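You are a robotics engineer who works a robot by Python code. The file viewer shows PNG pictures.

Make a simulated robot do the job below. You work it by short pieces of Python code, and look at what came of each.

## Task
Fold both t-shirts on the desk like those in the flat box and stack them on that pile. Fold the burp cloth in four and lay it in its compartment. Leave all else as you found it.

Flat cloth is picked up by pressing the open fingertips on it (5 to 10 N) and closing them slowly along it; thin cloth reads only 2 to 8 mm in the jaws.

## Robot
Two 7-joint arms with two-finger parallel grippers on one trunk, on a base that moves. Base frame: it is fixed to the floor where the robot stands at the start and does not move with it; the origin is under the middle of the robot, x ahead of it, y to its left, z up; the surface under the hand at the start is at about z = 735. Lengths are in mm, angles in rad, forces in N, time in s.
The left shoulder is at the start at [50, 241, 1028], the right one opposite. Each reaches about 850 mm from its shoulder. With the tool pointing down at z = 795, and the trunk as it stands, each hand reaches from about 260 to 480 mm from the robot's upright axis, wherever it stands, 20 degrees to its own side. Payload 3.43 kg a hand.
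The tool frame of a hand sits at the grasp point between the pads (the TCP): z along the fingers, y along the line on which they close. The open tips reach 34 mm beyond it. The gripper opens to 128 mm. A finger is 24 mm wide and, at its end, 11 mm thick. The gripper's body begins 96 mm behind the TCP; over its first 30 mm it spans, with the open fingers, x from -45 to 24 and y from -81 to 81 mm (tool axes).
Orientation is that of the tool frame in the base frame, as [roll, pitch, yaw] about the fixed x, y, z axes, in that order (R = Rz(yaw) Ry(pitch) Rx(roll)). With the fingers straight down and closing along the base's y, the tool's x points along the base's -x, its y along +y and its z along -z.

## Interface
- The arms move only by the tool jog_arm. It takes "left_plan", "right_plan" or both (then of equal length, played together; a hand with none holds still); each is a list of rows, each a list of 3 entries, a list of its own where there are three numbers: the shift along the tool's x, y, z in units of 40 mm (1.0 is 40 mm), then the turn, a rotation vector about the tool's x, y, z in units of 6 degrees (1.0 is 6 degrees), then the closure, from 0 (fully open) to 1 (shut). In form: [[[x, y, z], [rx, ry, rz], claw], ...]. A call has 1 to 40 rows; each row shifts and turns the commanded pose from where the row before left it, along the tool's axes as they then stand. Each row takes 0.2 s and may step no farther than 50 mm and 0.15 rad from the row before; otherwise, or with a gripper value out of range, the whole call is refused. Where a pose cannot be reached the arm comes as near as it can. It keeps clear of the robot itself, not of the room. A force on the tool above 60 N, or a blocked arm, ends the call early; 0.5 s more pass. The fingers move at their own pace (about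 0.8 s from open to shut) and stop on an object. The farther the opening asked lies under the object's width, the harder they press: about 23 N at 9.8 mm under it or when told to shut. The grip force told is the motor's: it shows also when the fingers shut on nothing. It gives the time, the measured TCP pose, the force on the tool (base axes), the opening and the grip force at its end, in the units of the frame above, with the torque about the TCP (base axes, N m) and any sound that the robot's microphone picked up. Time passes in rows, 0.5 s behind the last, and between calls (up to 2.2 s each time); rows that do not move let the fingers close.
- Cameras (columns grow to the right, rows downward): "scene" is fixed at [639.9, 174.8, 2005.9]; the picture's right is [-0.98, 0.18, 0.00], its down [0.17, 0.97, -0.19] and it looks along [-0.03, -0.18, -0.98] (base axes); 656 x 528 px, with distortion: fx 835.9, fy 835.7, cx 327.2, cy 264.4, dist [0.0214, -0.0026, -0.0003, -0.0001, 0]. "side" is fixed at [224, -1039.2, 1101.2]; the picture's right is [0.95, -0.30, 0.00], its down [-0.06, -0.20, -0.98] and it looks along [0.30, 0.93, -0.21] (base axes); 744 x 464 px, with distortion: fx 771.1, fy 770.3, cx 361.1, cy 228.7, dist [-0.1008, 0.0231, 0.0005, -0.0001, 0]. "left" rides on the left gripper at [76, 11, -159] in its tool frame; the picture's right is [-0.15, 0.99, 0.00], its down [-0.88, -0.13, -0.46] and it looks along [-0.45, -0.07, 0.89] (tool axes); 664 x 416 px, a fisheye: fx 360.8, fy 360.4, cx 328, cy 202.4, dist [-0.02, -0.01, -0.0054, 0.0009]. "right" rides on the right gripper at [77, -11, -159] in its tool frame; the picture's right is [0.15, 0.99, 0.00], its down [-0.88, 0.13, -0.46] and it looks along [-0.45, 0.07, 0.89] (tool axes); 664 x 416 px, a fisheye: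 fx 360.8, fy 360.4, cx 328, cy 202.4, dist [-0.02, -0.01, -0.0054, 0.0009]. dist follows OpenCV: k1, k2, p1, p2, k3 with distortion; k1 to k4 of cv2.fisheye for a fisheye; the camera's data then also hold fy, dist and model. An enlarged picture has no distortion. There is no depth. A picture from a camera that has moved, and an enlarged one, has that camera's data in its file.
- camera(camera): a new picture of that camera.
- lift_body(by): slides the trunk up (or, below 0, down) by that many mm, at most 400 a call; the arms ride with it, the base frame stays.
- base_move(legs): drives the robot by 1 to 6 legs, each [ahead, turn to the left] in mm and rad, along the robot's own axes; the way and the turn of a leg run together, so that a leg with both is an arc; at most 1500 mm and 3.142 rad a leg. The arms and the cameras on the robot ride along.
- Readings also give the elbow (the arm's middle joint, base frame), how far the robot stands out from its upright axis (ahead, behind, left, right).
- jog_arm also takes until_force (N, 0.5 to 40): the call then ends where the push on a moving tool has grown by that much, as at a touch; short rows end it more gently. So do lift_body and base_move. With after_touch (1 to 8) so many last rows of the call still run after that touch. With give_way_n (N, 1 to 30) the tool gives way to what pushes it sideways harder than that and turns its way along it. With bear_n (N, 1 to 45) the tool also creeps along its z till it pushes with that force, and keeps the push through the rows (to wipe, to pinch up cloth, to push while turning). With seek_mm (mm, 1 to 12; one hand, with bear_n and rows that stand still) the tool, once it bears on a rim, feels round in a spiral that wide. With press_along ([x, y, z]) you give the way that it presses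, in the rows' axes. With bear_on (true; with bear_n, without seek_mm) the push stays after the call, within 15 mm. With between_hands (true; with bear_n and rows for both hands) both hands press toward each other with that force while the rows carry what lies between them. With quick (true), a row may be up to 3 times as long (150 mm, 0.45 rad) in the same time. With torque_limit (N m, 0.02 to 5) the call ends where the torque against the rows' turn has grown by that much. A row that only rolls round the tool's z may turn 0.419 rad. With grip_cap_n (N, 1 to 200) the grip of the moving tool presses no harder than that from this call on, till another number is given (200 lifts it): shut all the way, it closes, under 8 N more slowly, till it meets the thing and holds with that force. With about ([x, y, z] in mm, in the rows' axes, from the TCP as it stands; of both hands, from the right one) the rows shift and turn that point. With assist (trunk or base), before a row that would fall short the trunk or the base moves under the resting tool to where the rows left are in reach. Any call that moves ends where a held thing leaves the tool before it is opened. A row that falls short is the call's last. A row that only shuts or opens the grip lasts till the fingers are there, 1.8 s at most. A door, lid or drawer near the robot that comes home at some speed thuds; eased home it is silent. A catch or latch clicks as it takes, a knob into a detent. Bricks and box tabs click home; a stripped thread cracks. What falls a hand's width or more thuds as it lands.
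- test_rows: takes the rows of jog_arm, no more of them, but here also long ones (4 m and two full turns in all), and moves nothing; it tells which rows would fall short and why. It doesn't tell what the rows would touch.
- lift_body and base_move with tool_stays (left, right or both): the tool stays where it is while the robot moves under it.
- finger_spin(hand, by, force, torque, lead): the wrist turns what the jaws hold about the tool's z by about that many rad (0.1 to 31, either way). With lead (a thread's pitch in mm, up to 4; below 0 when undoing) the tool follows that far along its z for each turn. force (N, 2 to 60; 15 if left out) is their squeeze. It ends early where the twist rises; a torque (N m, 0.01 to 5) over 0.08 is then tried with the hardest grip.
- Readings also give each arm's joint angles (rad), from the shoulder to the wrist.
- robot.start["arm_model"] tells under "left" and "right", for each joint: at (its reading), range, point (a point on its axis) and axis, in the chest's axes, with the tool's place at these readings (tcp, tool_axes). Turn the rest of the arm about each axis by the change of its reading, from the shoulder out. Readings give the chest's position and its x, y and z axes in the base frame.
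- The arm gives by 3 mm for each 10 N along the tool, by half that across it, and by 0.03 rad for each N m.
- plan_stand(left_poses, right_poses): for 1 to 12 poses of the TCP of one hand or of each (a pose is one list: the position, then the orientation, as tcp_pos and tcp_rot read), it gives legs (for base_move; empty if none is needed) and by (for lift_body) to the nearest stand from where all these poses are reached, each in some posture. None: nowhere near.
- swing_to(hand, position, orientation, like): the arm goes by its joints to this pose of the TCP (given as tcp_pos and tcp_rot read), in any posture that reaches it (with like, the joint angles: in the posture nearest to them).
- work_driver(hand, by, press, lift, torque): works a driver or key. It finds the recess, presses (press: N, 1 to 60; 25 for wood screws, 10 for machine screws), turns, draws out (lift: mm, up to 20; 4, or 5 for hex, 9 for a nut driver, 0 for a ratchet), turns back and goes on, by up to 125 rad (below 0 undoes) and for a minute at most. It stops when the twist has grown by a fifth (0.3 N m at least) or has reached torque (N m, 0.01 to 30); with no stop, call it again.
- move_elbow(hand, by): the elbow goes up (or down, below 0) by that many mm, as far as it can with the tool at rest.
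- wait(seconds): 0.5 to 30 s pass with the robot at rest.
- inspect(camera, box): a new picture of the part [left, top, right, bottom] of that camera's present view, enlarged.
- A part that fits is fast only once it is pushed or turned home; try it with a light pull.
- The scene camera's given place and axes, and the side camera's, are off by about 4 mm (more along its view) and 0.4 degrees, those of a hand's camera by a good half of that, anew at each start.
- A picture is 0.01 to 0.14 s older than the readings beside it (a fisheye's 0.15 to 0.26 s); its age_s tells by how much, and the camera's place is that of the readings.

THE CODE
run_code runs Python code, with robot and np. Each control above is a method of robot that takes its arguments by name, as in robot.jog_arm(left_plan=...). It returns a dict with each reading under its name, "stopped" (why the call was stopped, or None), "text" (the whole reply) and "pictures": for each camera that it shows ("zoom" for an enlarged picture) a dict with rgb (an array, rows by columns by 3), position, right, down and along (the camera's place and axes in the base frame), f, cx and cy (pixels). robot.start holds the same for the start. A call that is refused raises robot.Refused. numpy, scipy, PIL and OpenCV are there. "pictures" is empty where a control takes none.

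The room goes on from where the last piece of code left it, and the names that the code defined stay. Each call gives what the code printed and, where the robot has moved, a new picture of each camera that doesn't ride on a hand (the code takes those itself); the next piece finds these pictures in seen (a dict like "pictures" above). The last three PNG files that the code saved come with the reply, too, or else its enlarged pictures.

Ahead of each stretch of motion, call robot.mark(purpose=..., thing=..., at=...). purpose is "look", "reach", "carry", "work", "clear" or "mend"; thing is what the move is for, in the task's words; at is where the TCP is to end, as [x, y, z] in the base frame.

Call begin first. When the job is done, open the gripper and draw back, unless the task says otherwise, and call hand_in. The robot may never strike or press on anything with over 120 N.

Request:
begin()

```text
The code runs in /workdir/runs/start0.
time: 0.0
left_tcp_pos: [479.6, 184.0, 932.9]
left_tcp_rot: [3.142, 0.0, 3.142]
left_force: [0.0, 0.0, 0.0]
left_ft_torque: [0.0, 0.0, 0.0]
left_gripper_width: 128.1
left_gripper_force: 0.0
left_joint angles: [1.943, 0.653, -1.646, 1.59, -1.272, 1.716, -2.194]
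left_elbow: [291.0, 413.0, 1120.0]
right_tcp_pos: [345.7, -139.2, 918.3]
right_tcp_rot: [3.142, 0.0, -3.142]
right_force: [0.0, 0.0, 0.0]
right_ft_torque: [0.0, 0.0, 0.0]
right_gripper_width: 128.1
right_gripper_force: 0.1
right_joint angles: [1.916, 0.717, -1.506, 2.103, -1.196, 1.686, -1.724]
right_elbow: [282.0, -430.0, 1113.0]
trunk travel left (down, up): [-199.0, 202.0]
robot x, y, heading: [-0.6, -1.1, -0.004]
stands out: [530.0, 280.0, 480.0, 490.0]
chest position: [-0.0, -0.0, 1027.6]
chest axes: [[1.0, 0.0, 0.0], [0.0, 1.0, 0.0], [0.0, 0.0, 1.0]]
at 0 s; pictures: scene, side
```

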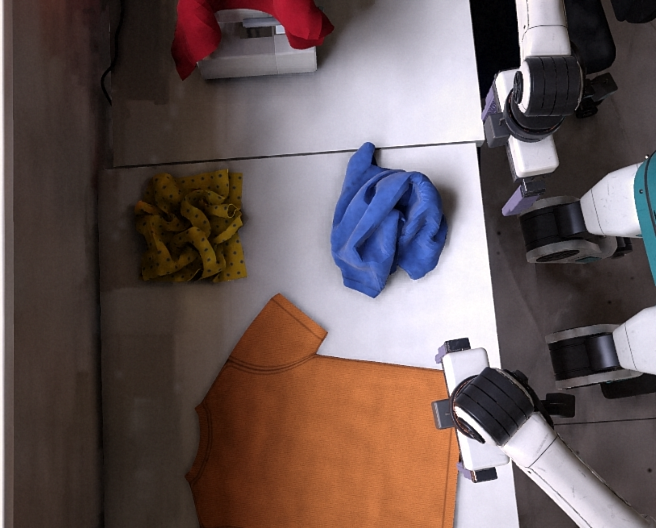

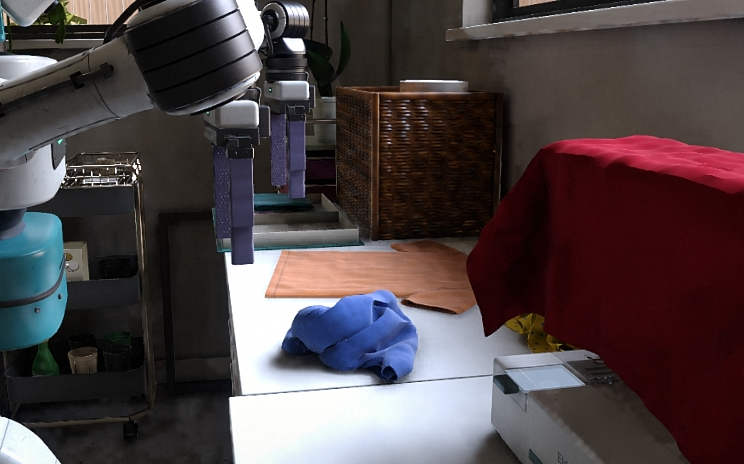

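```python
from PIL import Image
import json
print(robot.start.keys())
for k,v in robot.start.items():
    if k not in('pictures','text'): print(k, v)
for k,v in robot.start['pictures'].items():
    print(k,{a:b for a,b in v.items() if a!='rgb'})
def save(p,name,scale=1):
    im=Image.fromarray(p['rgb'] if isinstance(p,dict) else p)
    if scale!=1: im=im.resize((int(im.width*scale),int(im.height*scale)),Image.LANCZOS)
    im.save(name)
L=robot.camera(camera='left'); R=robot.camera(camera='right')
print(L['text'])
print({a:b for a,b in L['pictures']['left'].items() if a!='rgb'})
save(L['pictures']['left'],'l.png',1.5); save(R['pictures']['right'],'r.png',1.5)
z=robot.inspect(camera='side',box=[200,130,450,290])
save(z['pictures']['zoom'],'z.png')
```

```text
dict_keys(['stopped', 'text', 'time', 'left_tcp_pos', 'left_tcp_rot', 'left_force', 'left_ft_torque', 'left_gripper_width', 'left_gripper_force', 'left_joint angles', 'left_elbow', 'right_tcp_pos', 'right_tcp_rot', 'right_force', 'right_ft_torque', 'right_gripper_width', 'right_gripper_force', 'right_joint angles', 'right_elbow', 'trunk travel left (down, up)', 'robot x, y, heading', 'stands out', 'chest position', 'chest axes', 'pictures', 'arm_model'])
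stopped None
time 0.0
left_tcp_pos [479.6, 184.0, 932.9]
left_tcp_rot [3.142, 0.0, 3.142]
left_force [0.0, 0.0, 0.0]
left_ft_torque [0.0, 0.0, 0.0]
left_gripper_width 128.1
left_gripper_force 0.0
left_joint angles [1.943, 0.653, -1.646, 1.59, -1.272, 1.716, -2.194]
left_elbow [291.0, 413.0, 1120.0]
right_tcp_pos [345.7, -139.2, 918.3]
right_tcp_rot [3.142, 0.0, -3.142]
right_force [0.0, 0.0, 0.0]
right_ft_torque [0.0, 0.0, 0.0]
right_gripper_width 128.1
right_gripper_force 0.1
right_joint angles [1.916, 0.717, -1.506, 2.103, -1.196, 1.686, -1.724]
right_elbow [282.0, -430.0, 1113.0]
trunk travel left (down, up) [-199.0, 202.0]
robot x, y, heading [-0.6, -1.1, -0.004]
stands out [530.0, 280.0, 480.0, 490.0]
chest position [-0.0, -0.0, 1027.6]
chest axes [[1.0, 0.0, 0.0], [0.0, 1.0, 0.0], [0.0, 0.0, 1.0]]
arm_model {'left': {'at': [1.94203, 0.65188, -1.64654, 1.58947, -1.27182, 1.71479, -2.19301], 'range': [[-1.15192, 2.96706], [-0.40143, 2.56563], [-2.56563, 2.56563], [0.03491, 2.51327], [-2.86234, 2.86234], [-2.00713, 2.00713], [-3.00197, 3.00197]], 'point': [[50.0, 176.8, 0.0], [50.0, 241.2, 0.0], [118.9, 297.6, 26.8], [291.5, 413.4, 92.4], [361.9, 348.0, 112.0], [479.7, 184.0, 141.3], [479.6, 184.0, 86.3]], 'axis': [[0.0, -1.0, 0.0], [-0.3628, 0.0, 0.9319], [-0.7408, -0.6067, -0.2884], [0.319, 0.0601, -0.9458], [-0.5772, 0.8039, -0.1436], [0.8123, 0.5832, -0.0003], [0.0002, 0.0003, 1.0]], 'slides': [False, False, False, False, False, False, False], 'tcp': [479.6, 184.0, -94.7], 'tool_axes': [[-1.0, -0.0004, 0.0002], [-0.0004, 1.0, -0.0003], [-0.0002, -0.0003, -1.0]]}, 'right': {'at': [1.91724, 0.71785, -1.50552, 2.10382, -1.19503, 1.68564, -1.72491], 'range': [[-1.15192, 2.96706], [-0.40143, 2.56563], [-2.56563, 2.56563], [0.03491, 2.51327], [-2.86234, 2.86234], [-2.00713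, 2.00713], [-3.00197, 3.00197]], 'point': [[50.0, -176.7, 0.0], [50.0, -241.1, 0.0], [115.9, -302.3, 23.8], [281.5, -430.0, 85.0], [314.4, -339.5, 103.3], [345.6, -139.2, 126.7], [345.6, -139.2, 71.7]], 'axis': [[0.0, -1.0, 0.0], [0.3395, 0.0, -0.9406], [0.7085, -0.6578, 0.2557], [-0.3792, -0.0491, 0.924], [0.1527, 0.9816, 0.1149], [-0.9881, 0.1537, -0.0002], [0.0003, 0.0003, -1.0]], 'slides': [False, False, False, False, False, False, False], 'tcp': [345.7, -139.2, -109.3], 'tool_axes': [[-1.0, 0.0002, -0.0003], [0.0002, 1.0, 0.0003], [0.0003, 0.0003, -1.0]]}}
scene {'position': array([ 639.9,  174.8, 2005.9]), 'right': array([-0.9845,  0.1753,  0.    ]), 'down': array([ 0.1722,  0.9675, -0.1851]), 'along': array([-0.0324, -0.1823, -0.9827]), 'f': 835.9, 'cx': 327.2, 'cy': 264.4, 'fy': 835.7, 'dist': array([ 0.0214, -0.0026, -0.0003, -0.0001,  0.    ]), 'model': 'radial', 'age_s': 0.091}
right {'position': array([ 268.6, -150.3, 1077.4]), 'right': array([-0.1465,  0.9893, -0.0019]), 'down': array([0.8805, 0.1312, 0.4555]), 'along': array([ 0.4509,  0.0651, -0.8902]), 'f': 360.8, 'cx': 328.0, 'cy': 202.4, 'fy': 360.4, 'dist': array([-0.02  , -0.01  , -0.0054,  0.0009]), 'model': 'fisheye', 'age_s': 0.174}
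left {'position': array([ 401.4,  195.6, 1091.8]), 'right': array([ 0.1458,  0.9893, -0.0023]), 'down': array([ 0.8808, -0.1287,  0.4556]), 'along': array([ 0.4504, -0.0685, -0.8902]), 'f': 360.8, 'cx': 328.0, 'cy': 202.4, 'fy': 360.4, 'dist': array([-0.02  , -0.01  , -0.0054,  0.0009]), 'model': 'fisheye', 'age_s': 0.208}
side {'position': array([  224. , -1039.2,  1101.2]), 'right': array([ 0.9526, -0.3041,  0.    ]), 'down': array([-0.0646, -0.2022, -0.9772]), 'along': array([ 0.2972,  0.9309, -0.2123]), 'f': 771.1, 'cx': 361.1, 'cy': 228.7, 'fy': 770.3, 'dist': array([-1.008e-01,  2.310e-02,  5.000e-04, -1.000e-04,  0.000e+00]), 'model': 'radial', 'age_s': 0.075}
taken
{'position': array([ 401.4,  195.6, 1091.8]), 'right': array([ 0.1458,  0.9893, -0.0023]), 'down': array([ 0.8808, -0.1287,  0.4556]), 'along': array([ 0.4504, -0.0685, -0.8902]), 'f': 360.8, 'cx': 328.0, 'cy': 202.4, 'fy': 360.4, 'dist': array([-0.02  , -0.01  , -0.0054,  0.0009]), 'model': 'fisheye', 'age_s': 0.208}
at 0 s; pictures: l.png, r.png, z.png
```

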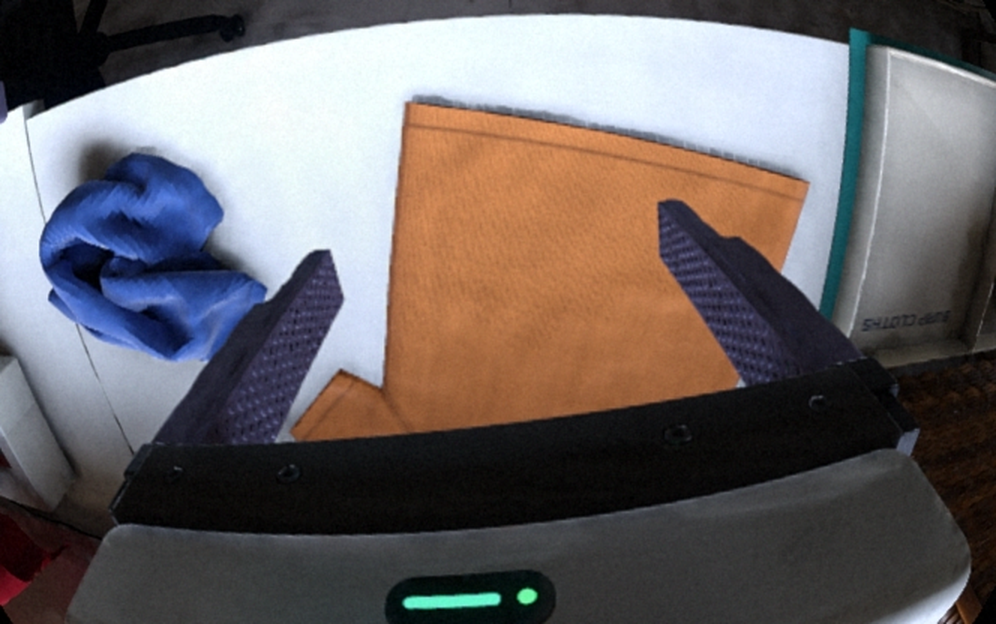

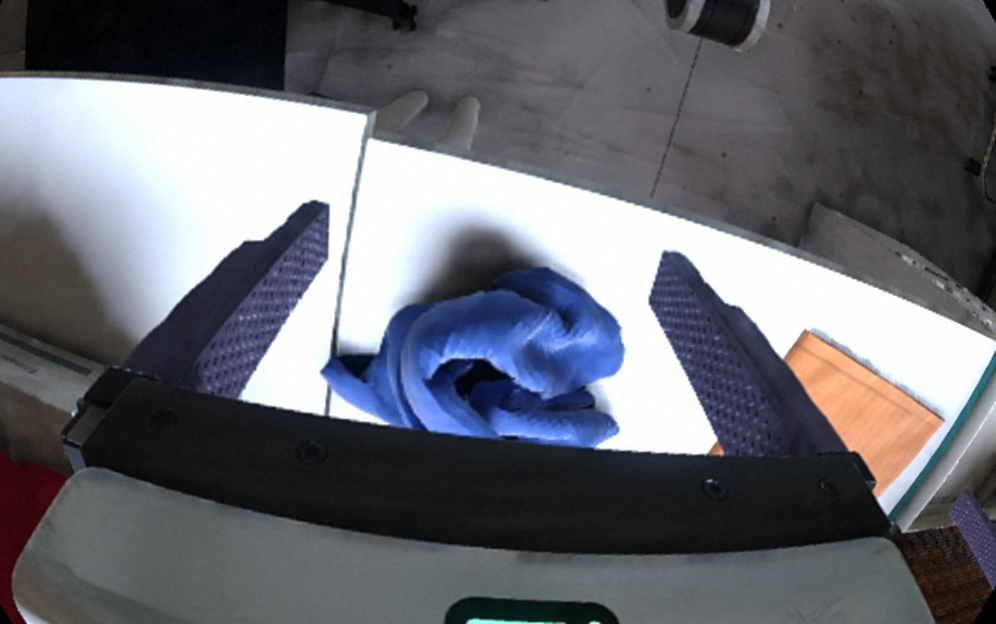

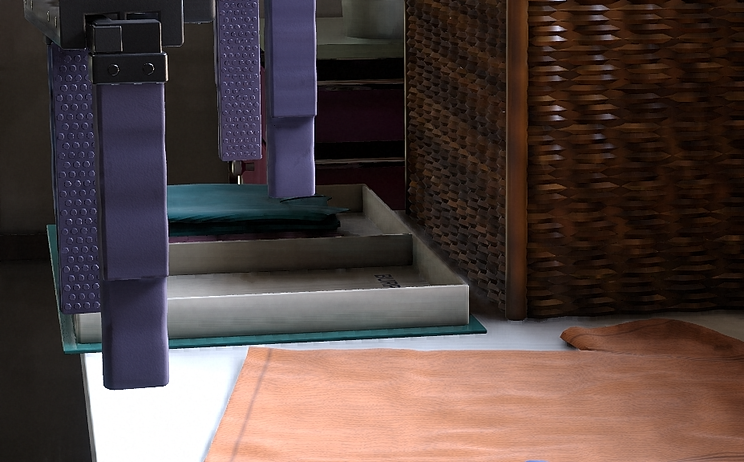

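```python
import cv2
from scipy.spatial.transform import Rotation as Rot
TZ=735.
def camRT(p):
    R=np.array([p['right'],p['down'],p['along']],float)
    return R,np.array(p['position'],float)
def proj(p,P):
    P=np.asarray(P,float); sh=P.shape[:-1]
    R,t=camRT(p); X=(P.reshape(-1,3)-t)@R.T
    fy=p.get('fy',p['f']); d=p.get('dist',None); m=p.get('model',None)
    if m=='fisheye':
        r=np.hypot(X[:,0],X[:,1]); th=np.arctan2(r,X[:,2])
        td=th*(1+d[0]*th**2+d[1]*th**4+d[2]*th**6+d[3]*th**8)
        td=np.where(th>1.5,10,td)
        x=X[:,0]/np.maximum(r,1e-9)*td; y=X[:,1]/np.maximum(r,1e-9)*td
    else:
        z=np.where(X[:,2]>1,X[:,2],1e-3)
        x=X[:,0]/z; y=X[:,1]/z
        if d is not None and len(d)>=5:
            r2=x*x+y*y; k=1+d[0]*r2+d[1]*r2**2+d[4]*r2**3
            k=np.where(r2>1.0,10,k)
            x,y=x*k+2*d[2]*x*y+d[3]*(r2+2*x*x), y*k+d[2]*(r2+2*y*y)+2*d[3]*x*y
    return np.stack([x*p['f']+p['cx'],y*fy+p['cy']],-1).reshape(*sh,2)
def ray(p,u,v):
    R,t=camRT(p); fy=p.get('fy',p['f']); d=p.get('dist',None); m=p.get('model',None)
    K=np.array([[p['f'],0,p['cx']],[0,fy,p['cy']],[0,0,1.]])
    if m=='fisheye':
        x=(u-p['cx'])/p['f']; y=(v-p['cy'])/fy; td=np.hypot(x,y); th=td
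        for _ in range(30): th=td/(1+d[0]*th**2+d[1]*th**4+d[2]*th**6+d[3]*th**8)
        v3=np.array([x/max(td,1e-9)*np.sin(th),y/max(td,1e-9)*np.sin(th),np.cos(th)])
    else:
        if d is not None and len(d)>=5:
            q=cv2.undistortPoints(np.array([[[u,v]]],float),K,np.array(d,float))[0,0]
        else: q=[(u-p['cx'])/p['f'],(v-p['cy'])/fy]
        v3=np.array([q[0],q[1],1.])
    w=R.T@v3
    return t,w/np.linalg.norm(w)
def px(p,u,v,z=TZ):
    t,w=ray(p,u,v); return t+w*(z-t[2])/w[2]
def tri(obs):
    A=np.zeros((3,3)); b=np.zeros(3)
    for p,u,v in obs:
        t,w=ray(p,u,v); M=np.eye(3)-np.outer(w,w); A+=M; b+=M@t
    X=np.linalg.solve(A,b)
    return X,[np.linalg.norm(np.cross(X-ray(p,u,v)[0],ray(p,u,v)[1])) for p,u,v in obs]
def ortho(p,xr,yr,z=TZ,s=1.5,grid=50,name=None,marks=()):
    # picture: up = +x, left = +y
    H=int((xr[1]-xr[0])*s); W=int((yr[1]-yr[0])*s)
    xs=xr[1]-(np.arange(H)+.5)/s; ys=yr[1]-(np.arange(W)+.5)/s
    X,Y=np.meshgrid(xs,ys,indexing='ij')
    uv=proj(p,np.stack([X,Y,np.full_like(X,z)],-1)).astype(np.float32)
    im=cv2.remap(np.ascontiguousarray(p['rgb']),uv[...,0],uv[...,1],cv2.INTER_CUBIC)
    if grid:
        ov=im.copy()
        for x in range(int(np.ceil(xr[0]/grid)*grid),int(xr[1])+1,grid):
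            r=int((xr[1]-x)*s); cv2.line(ov,(0,r),(W,r),(0,255,0),1)
        for y in range(int(np.ceil(yr[0]/grid)*grid),int(yr[1])+1,grid):
            c=int((yr[1]-y)*s); cv2.line(ov,(c,0),(c,H),(0,255,0),1)
        im=cv2.addWeighted(ov,.3,im,.7,0)
        for x in range(int(np.ceil(xr[0]/grid)*grid),int(xr[1])+1,grid):
            cv2.putText(im,str(x),(2,int((xr[1]-x)*s)-2),0,.4,(255,0,255),1,cv2.LINE_AA)
        for y in range(int(np.ceil(yr[0]/grid)*grid),int(yr[1])+1,grid):
            cv2.putText(im,str(y),(int((yr[1]-y)*s)+2,12),0,.4,(255,0,255),1,cv2.LINE_AA)
    for m in marks:
        cv2.drawMarker(im,(int((yr[1]-m[1])*s),int((xr[1]-m[0])*s)),(255,0,0),cv2.MARKER_CROSS,12,1)
    if name: Image.fromarray(im).save(name)
    return im
def cam(c): return robot.camera(camera=c)['pictures'][c]
def zoom(c,box): return robot.inspect(camera=c,box=[int(b) for b in box])['pictures']['zoom']
S0=cam('scene'); L0=cam('left'); R0=cam('right'); D0=cam('side')
ortho(S0,(300,1100),(-450,450),name='a.png',s=1.2)
z=zoom('scene',[110,120,470,320]); save(z,'b.png',1.5)
ortho(L0,(300,1100),(-300,1000),name='c.png',s=1.0)
```

```text
at 0 s; pictures: a.png, b.png, c.png
```

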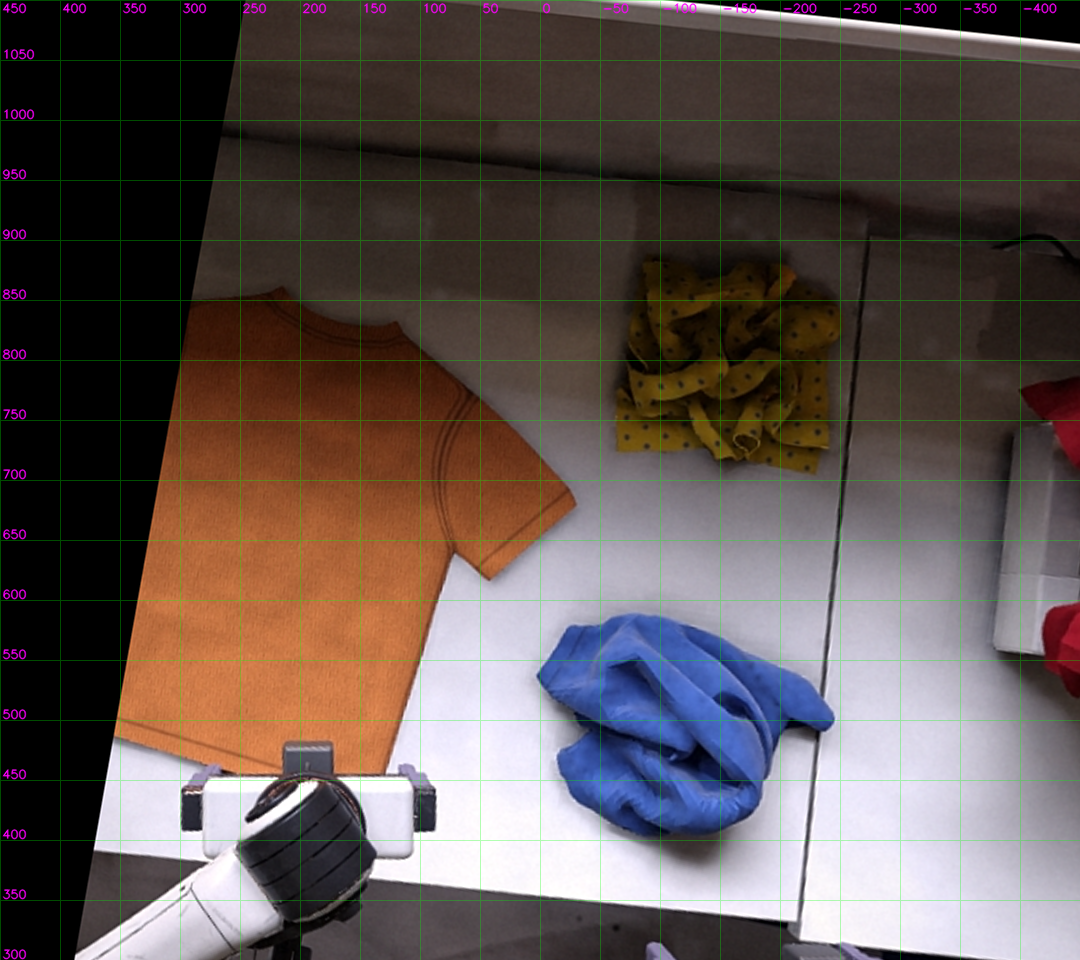

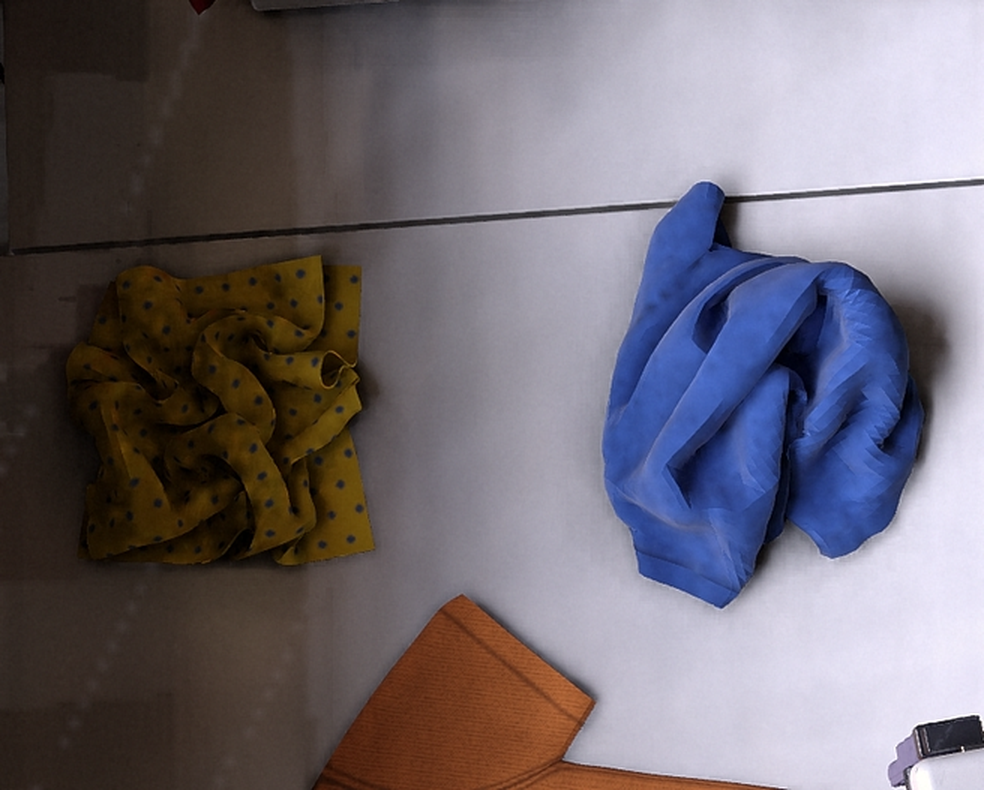

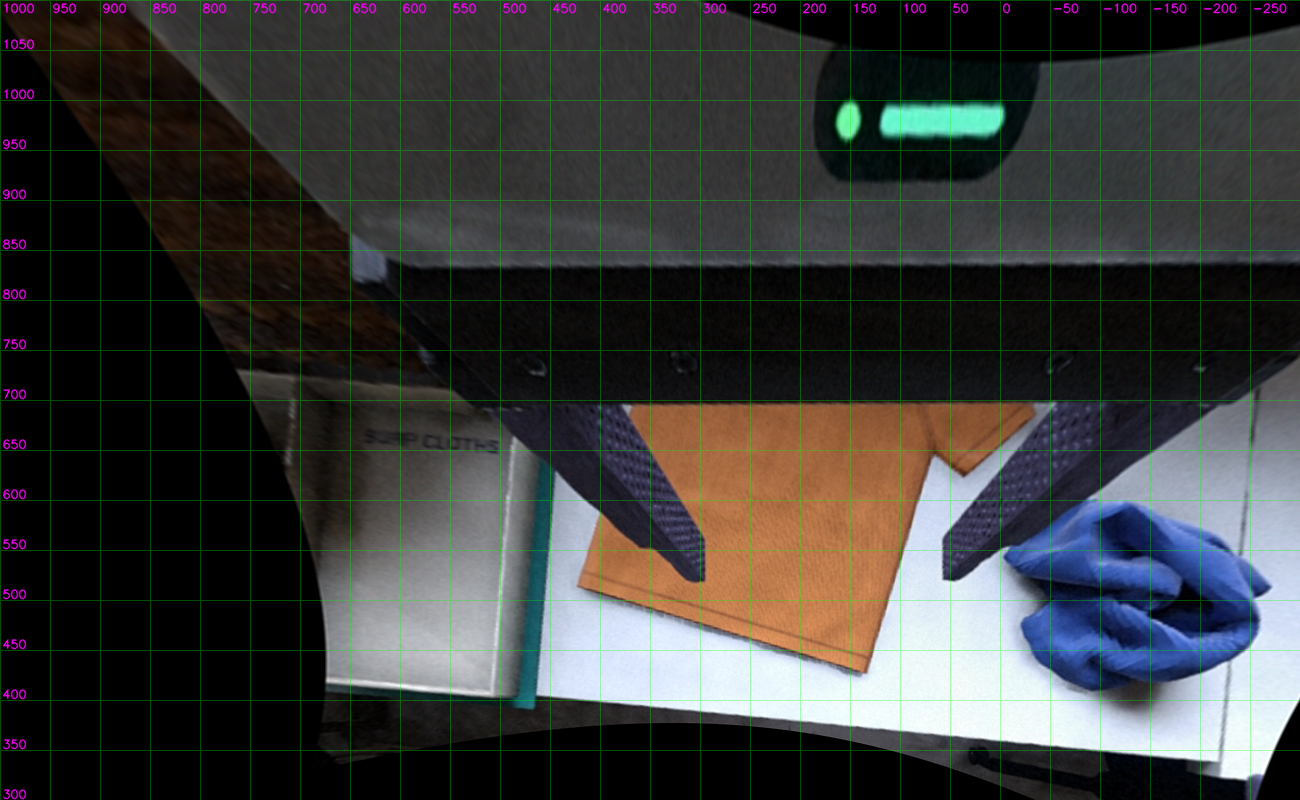

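```python
z=zoom('side',[245,175,370,255]); save(z,'a.png',1.5)
z=zoom('side',[330,200,500,320]); save(z,'b.png',1.5)
z=zoom('left',[480,0,664,300]); save(z,'c.png',1.5)
```

```text
at 0 s; pictures: a.png, b.png, c.png
```

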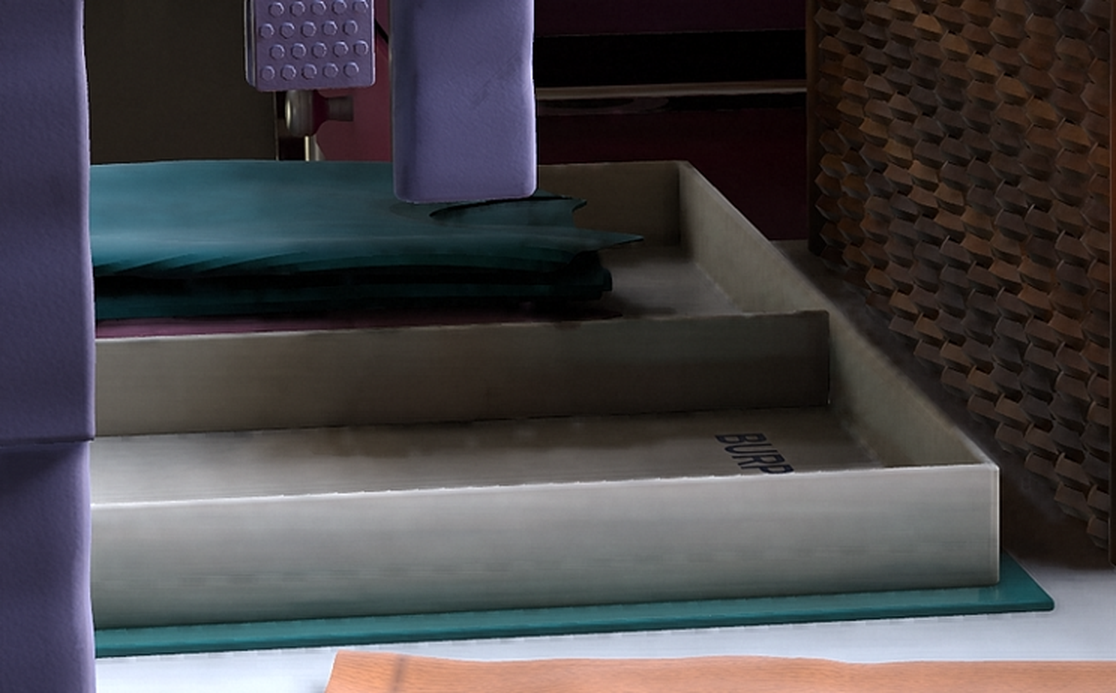

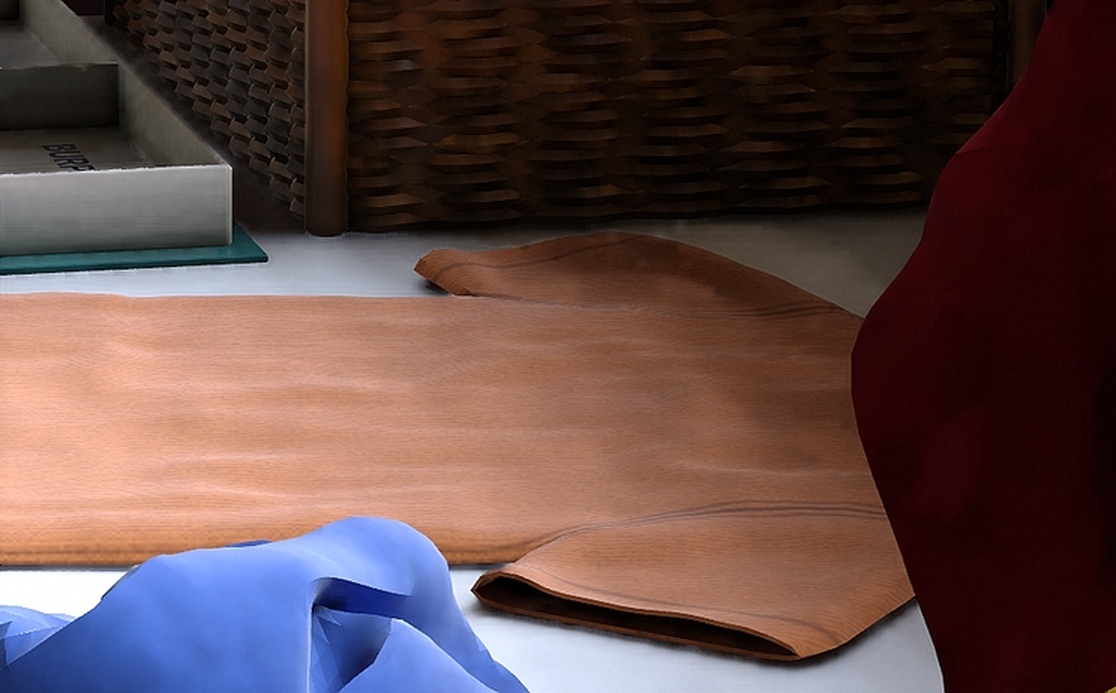

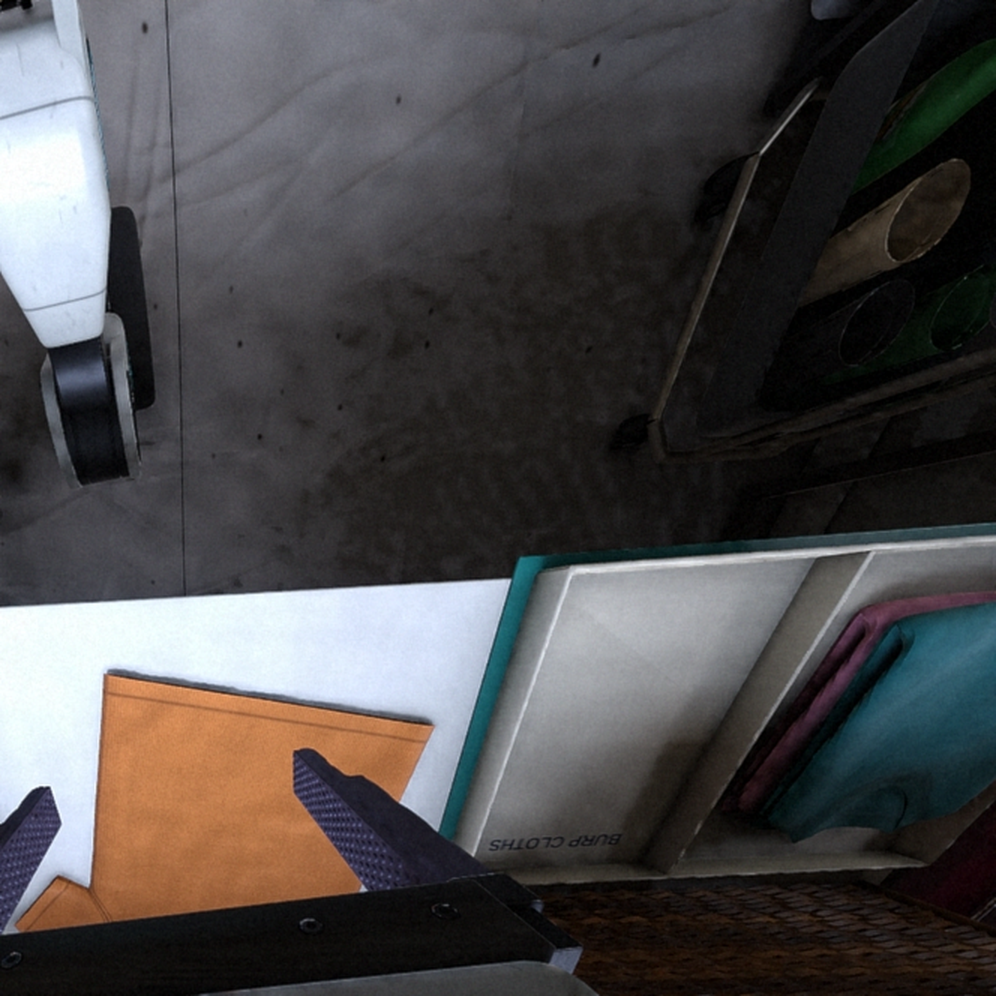

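```python
Z1=z
print({a:b for a,b in Z1.items() if a!='rgb'},Z1['rgb'].shape)
Z2=zoom('left',[620,100,664,300]);print({a:b for a,b in Z2.items() if a!='rgb'},Z2['rgb'].shape)
def gam(p,g=0.6):
    q=dict(p); q['rgb']=(255*(p['rgb']/255.)**g).astype(np.uint8); return q
save(gam(Z2),'a.png',1.5)
ortho(gam(Z2),(350,850),(400,1100),z=770,name='b.png',s=1.5)
```

```text
{'position': array([ 401.4,  195.6, 1091.8]), 'right': array([ 0.1458,  0.9893, -0.0023]), 'down': array([ 0.8808, -0.1287,  0.4556]), 'along': array([ 0.4504, -0.0685, -0.8902]), 'f': 257.0, 'cx': 112.8, 'cy': 550.9, 'age_s': 0.208} (664, 664, 3)
{'position': array([ 401.4,  195.6, 1091.8]), 'right': array([ 0.1458,  0.9893, -0.0023]), 'down': array([ 0.8808, -0.1287,  0.4556]), 'along': array([ 0.4504, -0.0685, -0.8902]), 'f': 734.7, 'cx': -624.9, 'cy': 340.8, 'age_s': 0.208} (664, 664, 3)
at 0 s; pictures: a.png, b.png
```

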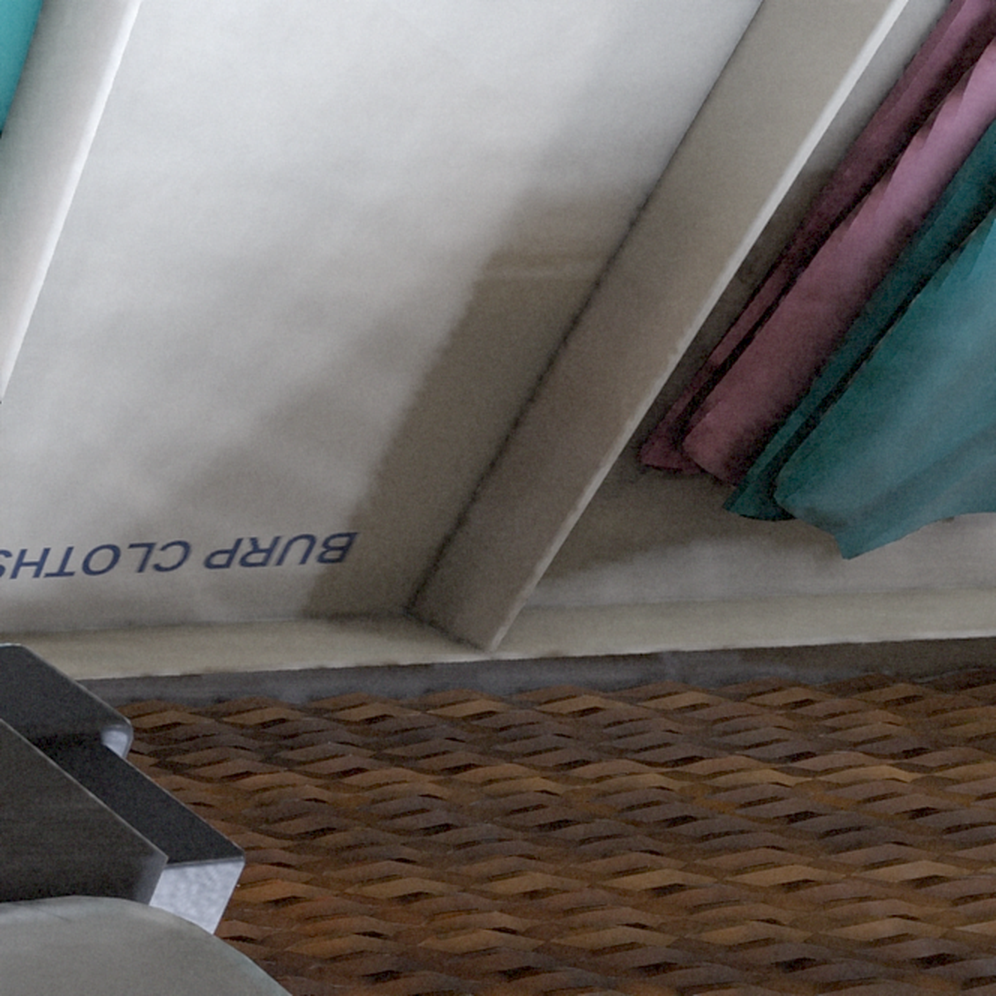

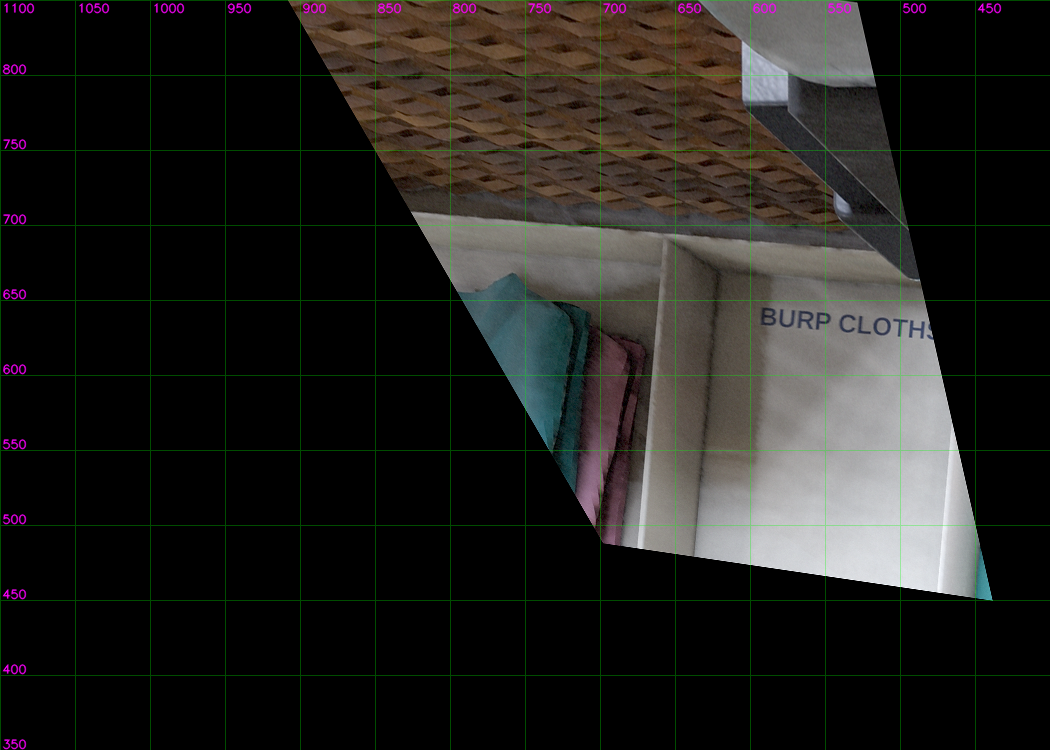

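```python
Z3=zoom('left',[560,0,664,200]);print({a:b for a,b in Z3.items() if a!='rgb'},Z3['rgb'].shape)
Z4=zoom('left',[560,0,664,416]);print({a:b for a,b in Z4.items() if a!='rgb'},Z3['rgb'].shape)
Z5=zoom('right',[560,100,664,416]);print({a:b for a,b in Z5.items() if a!='rgb'},Z3['rgb'].shape)
ortho(gam(Z1),(350,850),(400,1100),z=775,name='a.png',s=1.8)
save(gam(Z3),'b.png',1.5)
save(gam(Z5),'c.png',1.5)
```

```text
{'position': array([ 401.4,  195.6, 1091.8]), 'right': array([ 0.1458,  0.9893, -0.0023]), 'down': array([ 0.8808, -0.1287,  0.4556]), 'along': array([ 0.4504, -0.0685, -0.8902]), 'f': 310.8, 'cx': -2.6, 'cy': 666.3, 'age_s': 0.208} (664, 664, 3)
{'position': array([ 401.4,  195.6, 1091.8]), 'right': array([ 0.1458,  0.9893, -0.0023]), 'down': array([ 0.8808, -0.1287,  0.4556]), 'along': array([ 0.4504, -0.0685, -0.8902]), 'f': 154.8, 'cx': 331.8, 'cy': 331.8, 'age_s': 0.208} (664, 664, 3)
{'position': array([ 268.6, -150.3, 1077.4]), 'right': array([-0.1465,  0.9893, -0.0019]), 'down': array([0.8805, 0.1312, 0.4555]), 'along': array([ 0.4509,  0.0651, -0.8902]), 'f': 254.5, 'cx': 118.0, 'cy': 118.0, 'age_s': 0.174} (664, 664, 3)
at 0 s; pictures: a.png, b.png, c.png
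```

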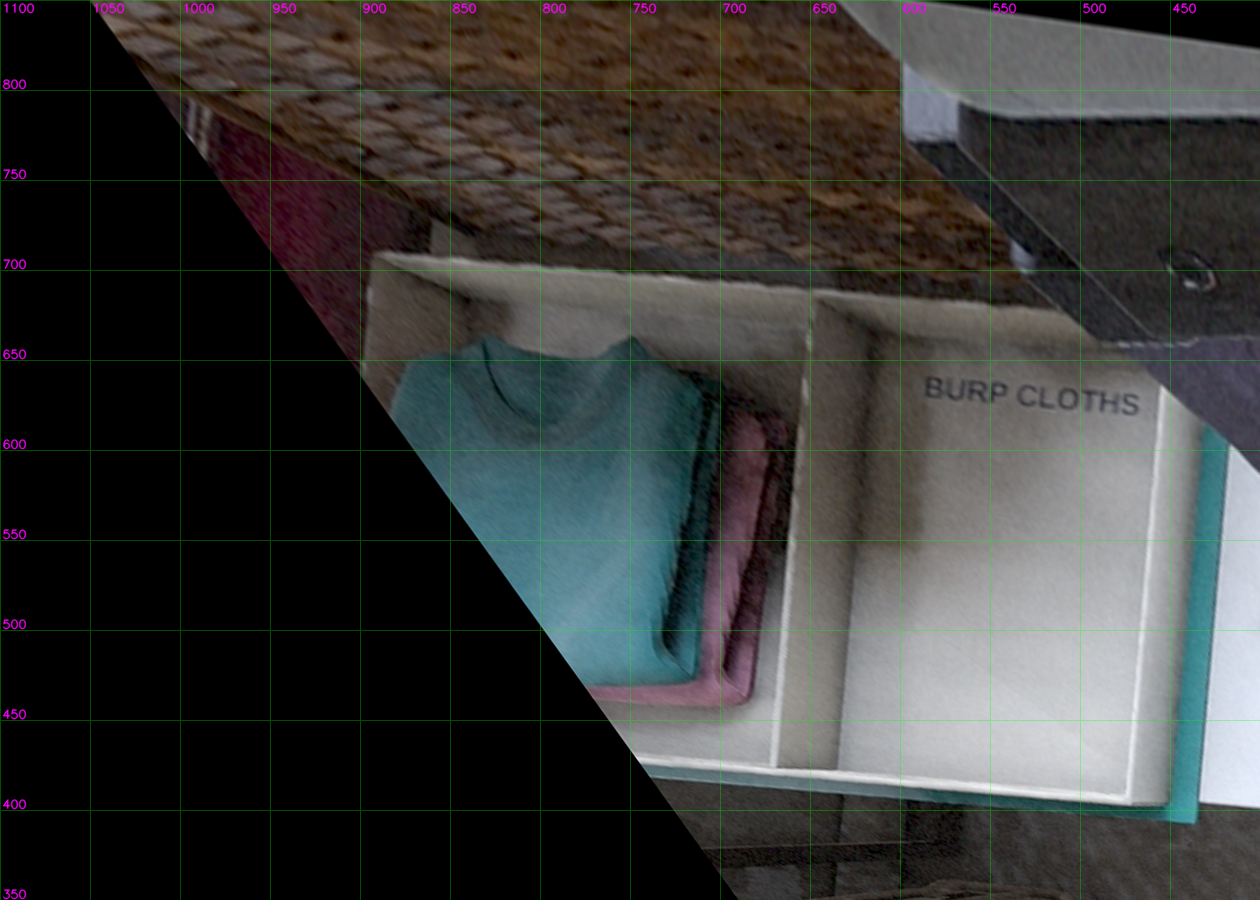

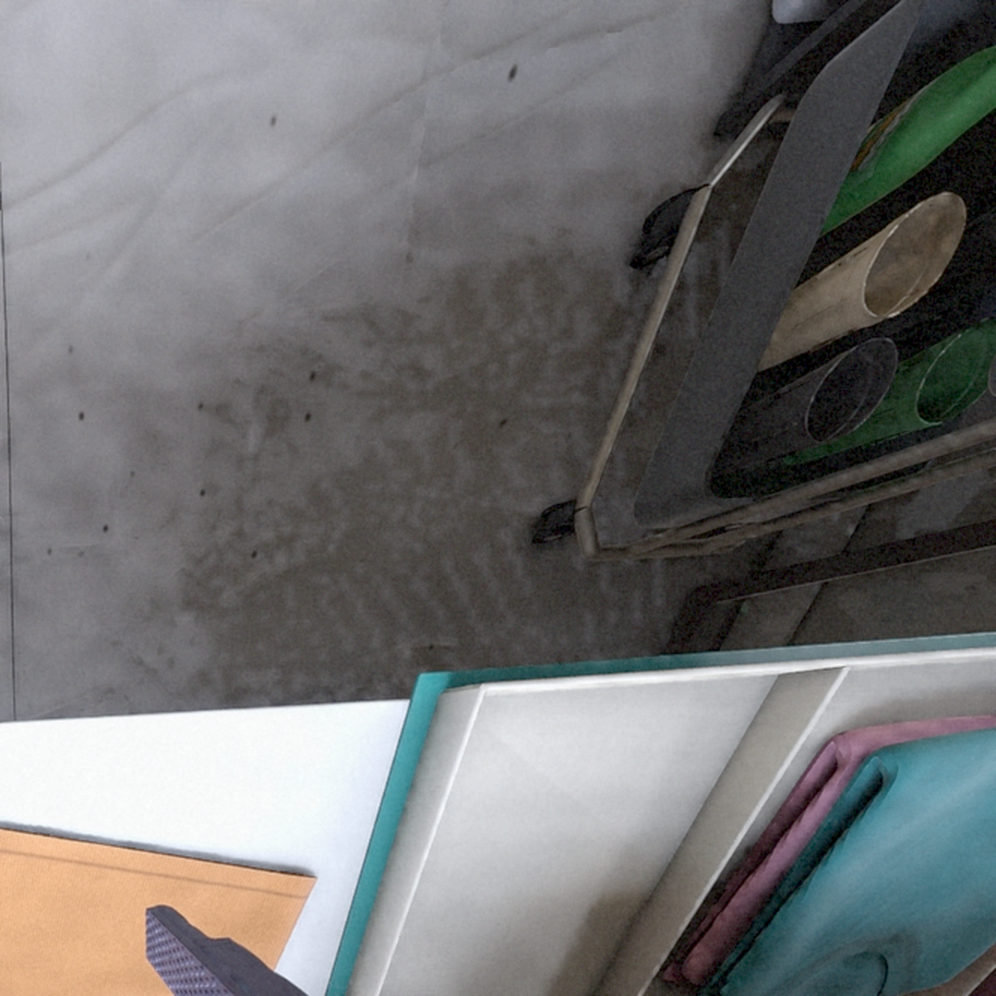

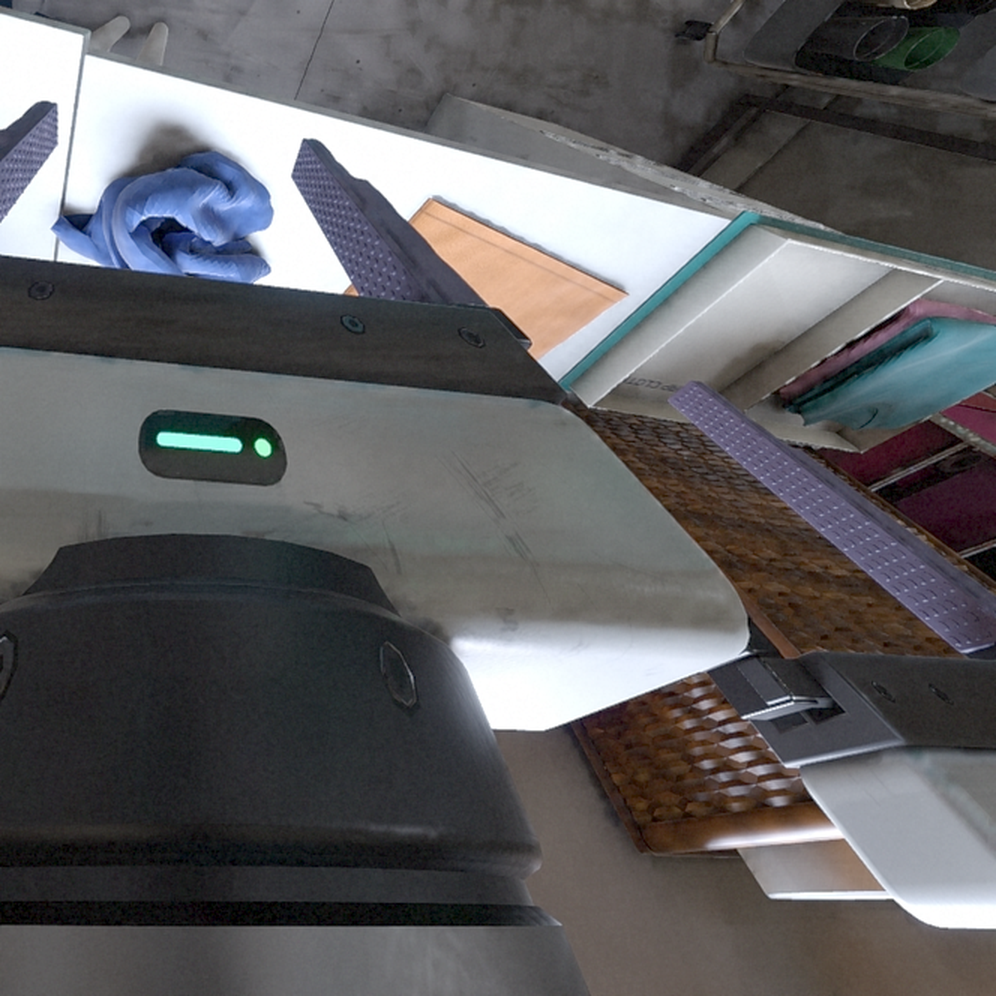

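```python
import time
for u,v in [(520,230),(545,355),(634,200)]:
    print([px(S0,u,v,z).round() for z in (0,100,200,500,850)])
Z6=zoom('right',[0,0,664,416]); save(gam(Z6),'a.png',1.5)
Z7=zoom('scene',[440,100,656,420]); save(gam(Z7),'b.png',1.5)
Z8=zoom('side',[0,100,400,464]); save(gam(Z8),'c.png',1.5)
```

```text
[array([  92., -199.,    0.]), array([ 119., -180.,  100.]), array([ 147., -162.,  200.]), array([ 229., -106.,  500.]), array([324., -41., 850.])]
[array([100., 111.,   0.]), array([127., 114., 100.]), array([154., 117., 200.]), array([235., 127., 500.]), array([329., 138., 850.])]
[array([-201., -224.,    0.]), array([-159., -204.,  100.]), array([-117., -184.,  200.]), array([   9., -124.,  500.]), array([155., -55., 850.])]
at 0 s; pictures: a.png, b.png, c.png
```

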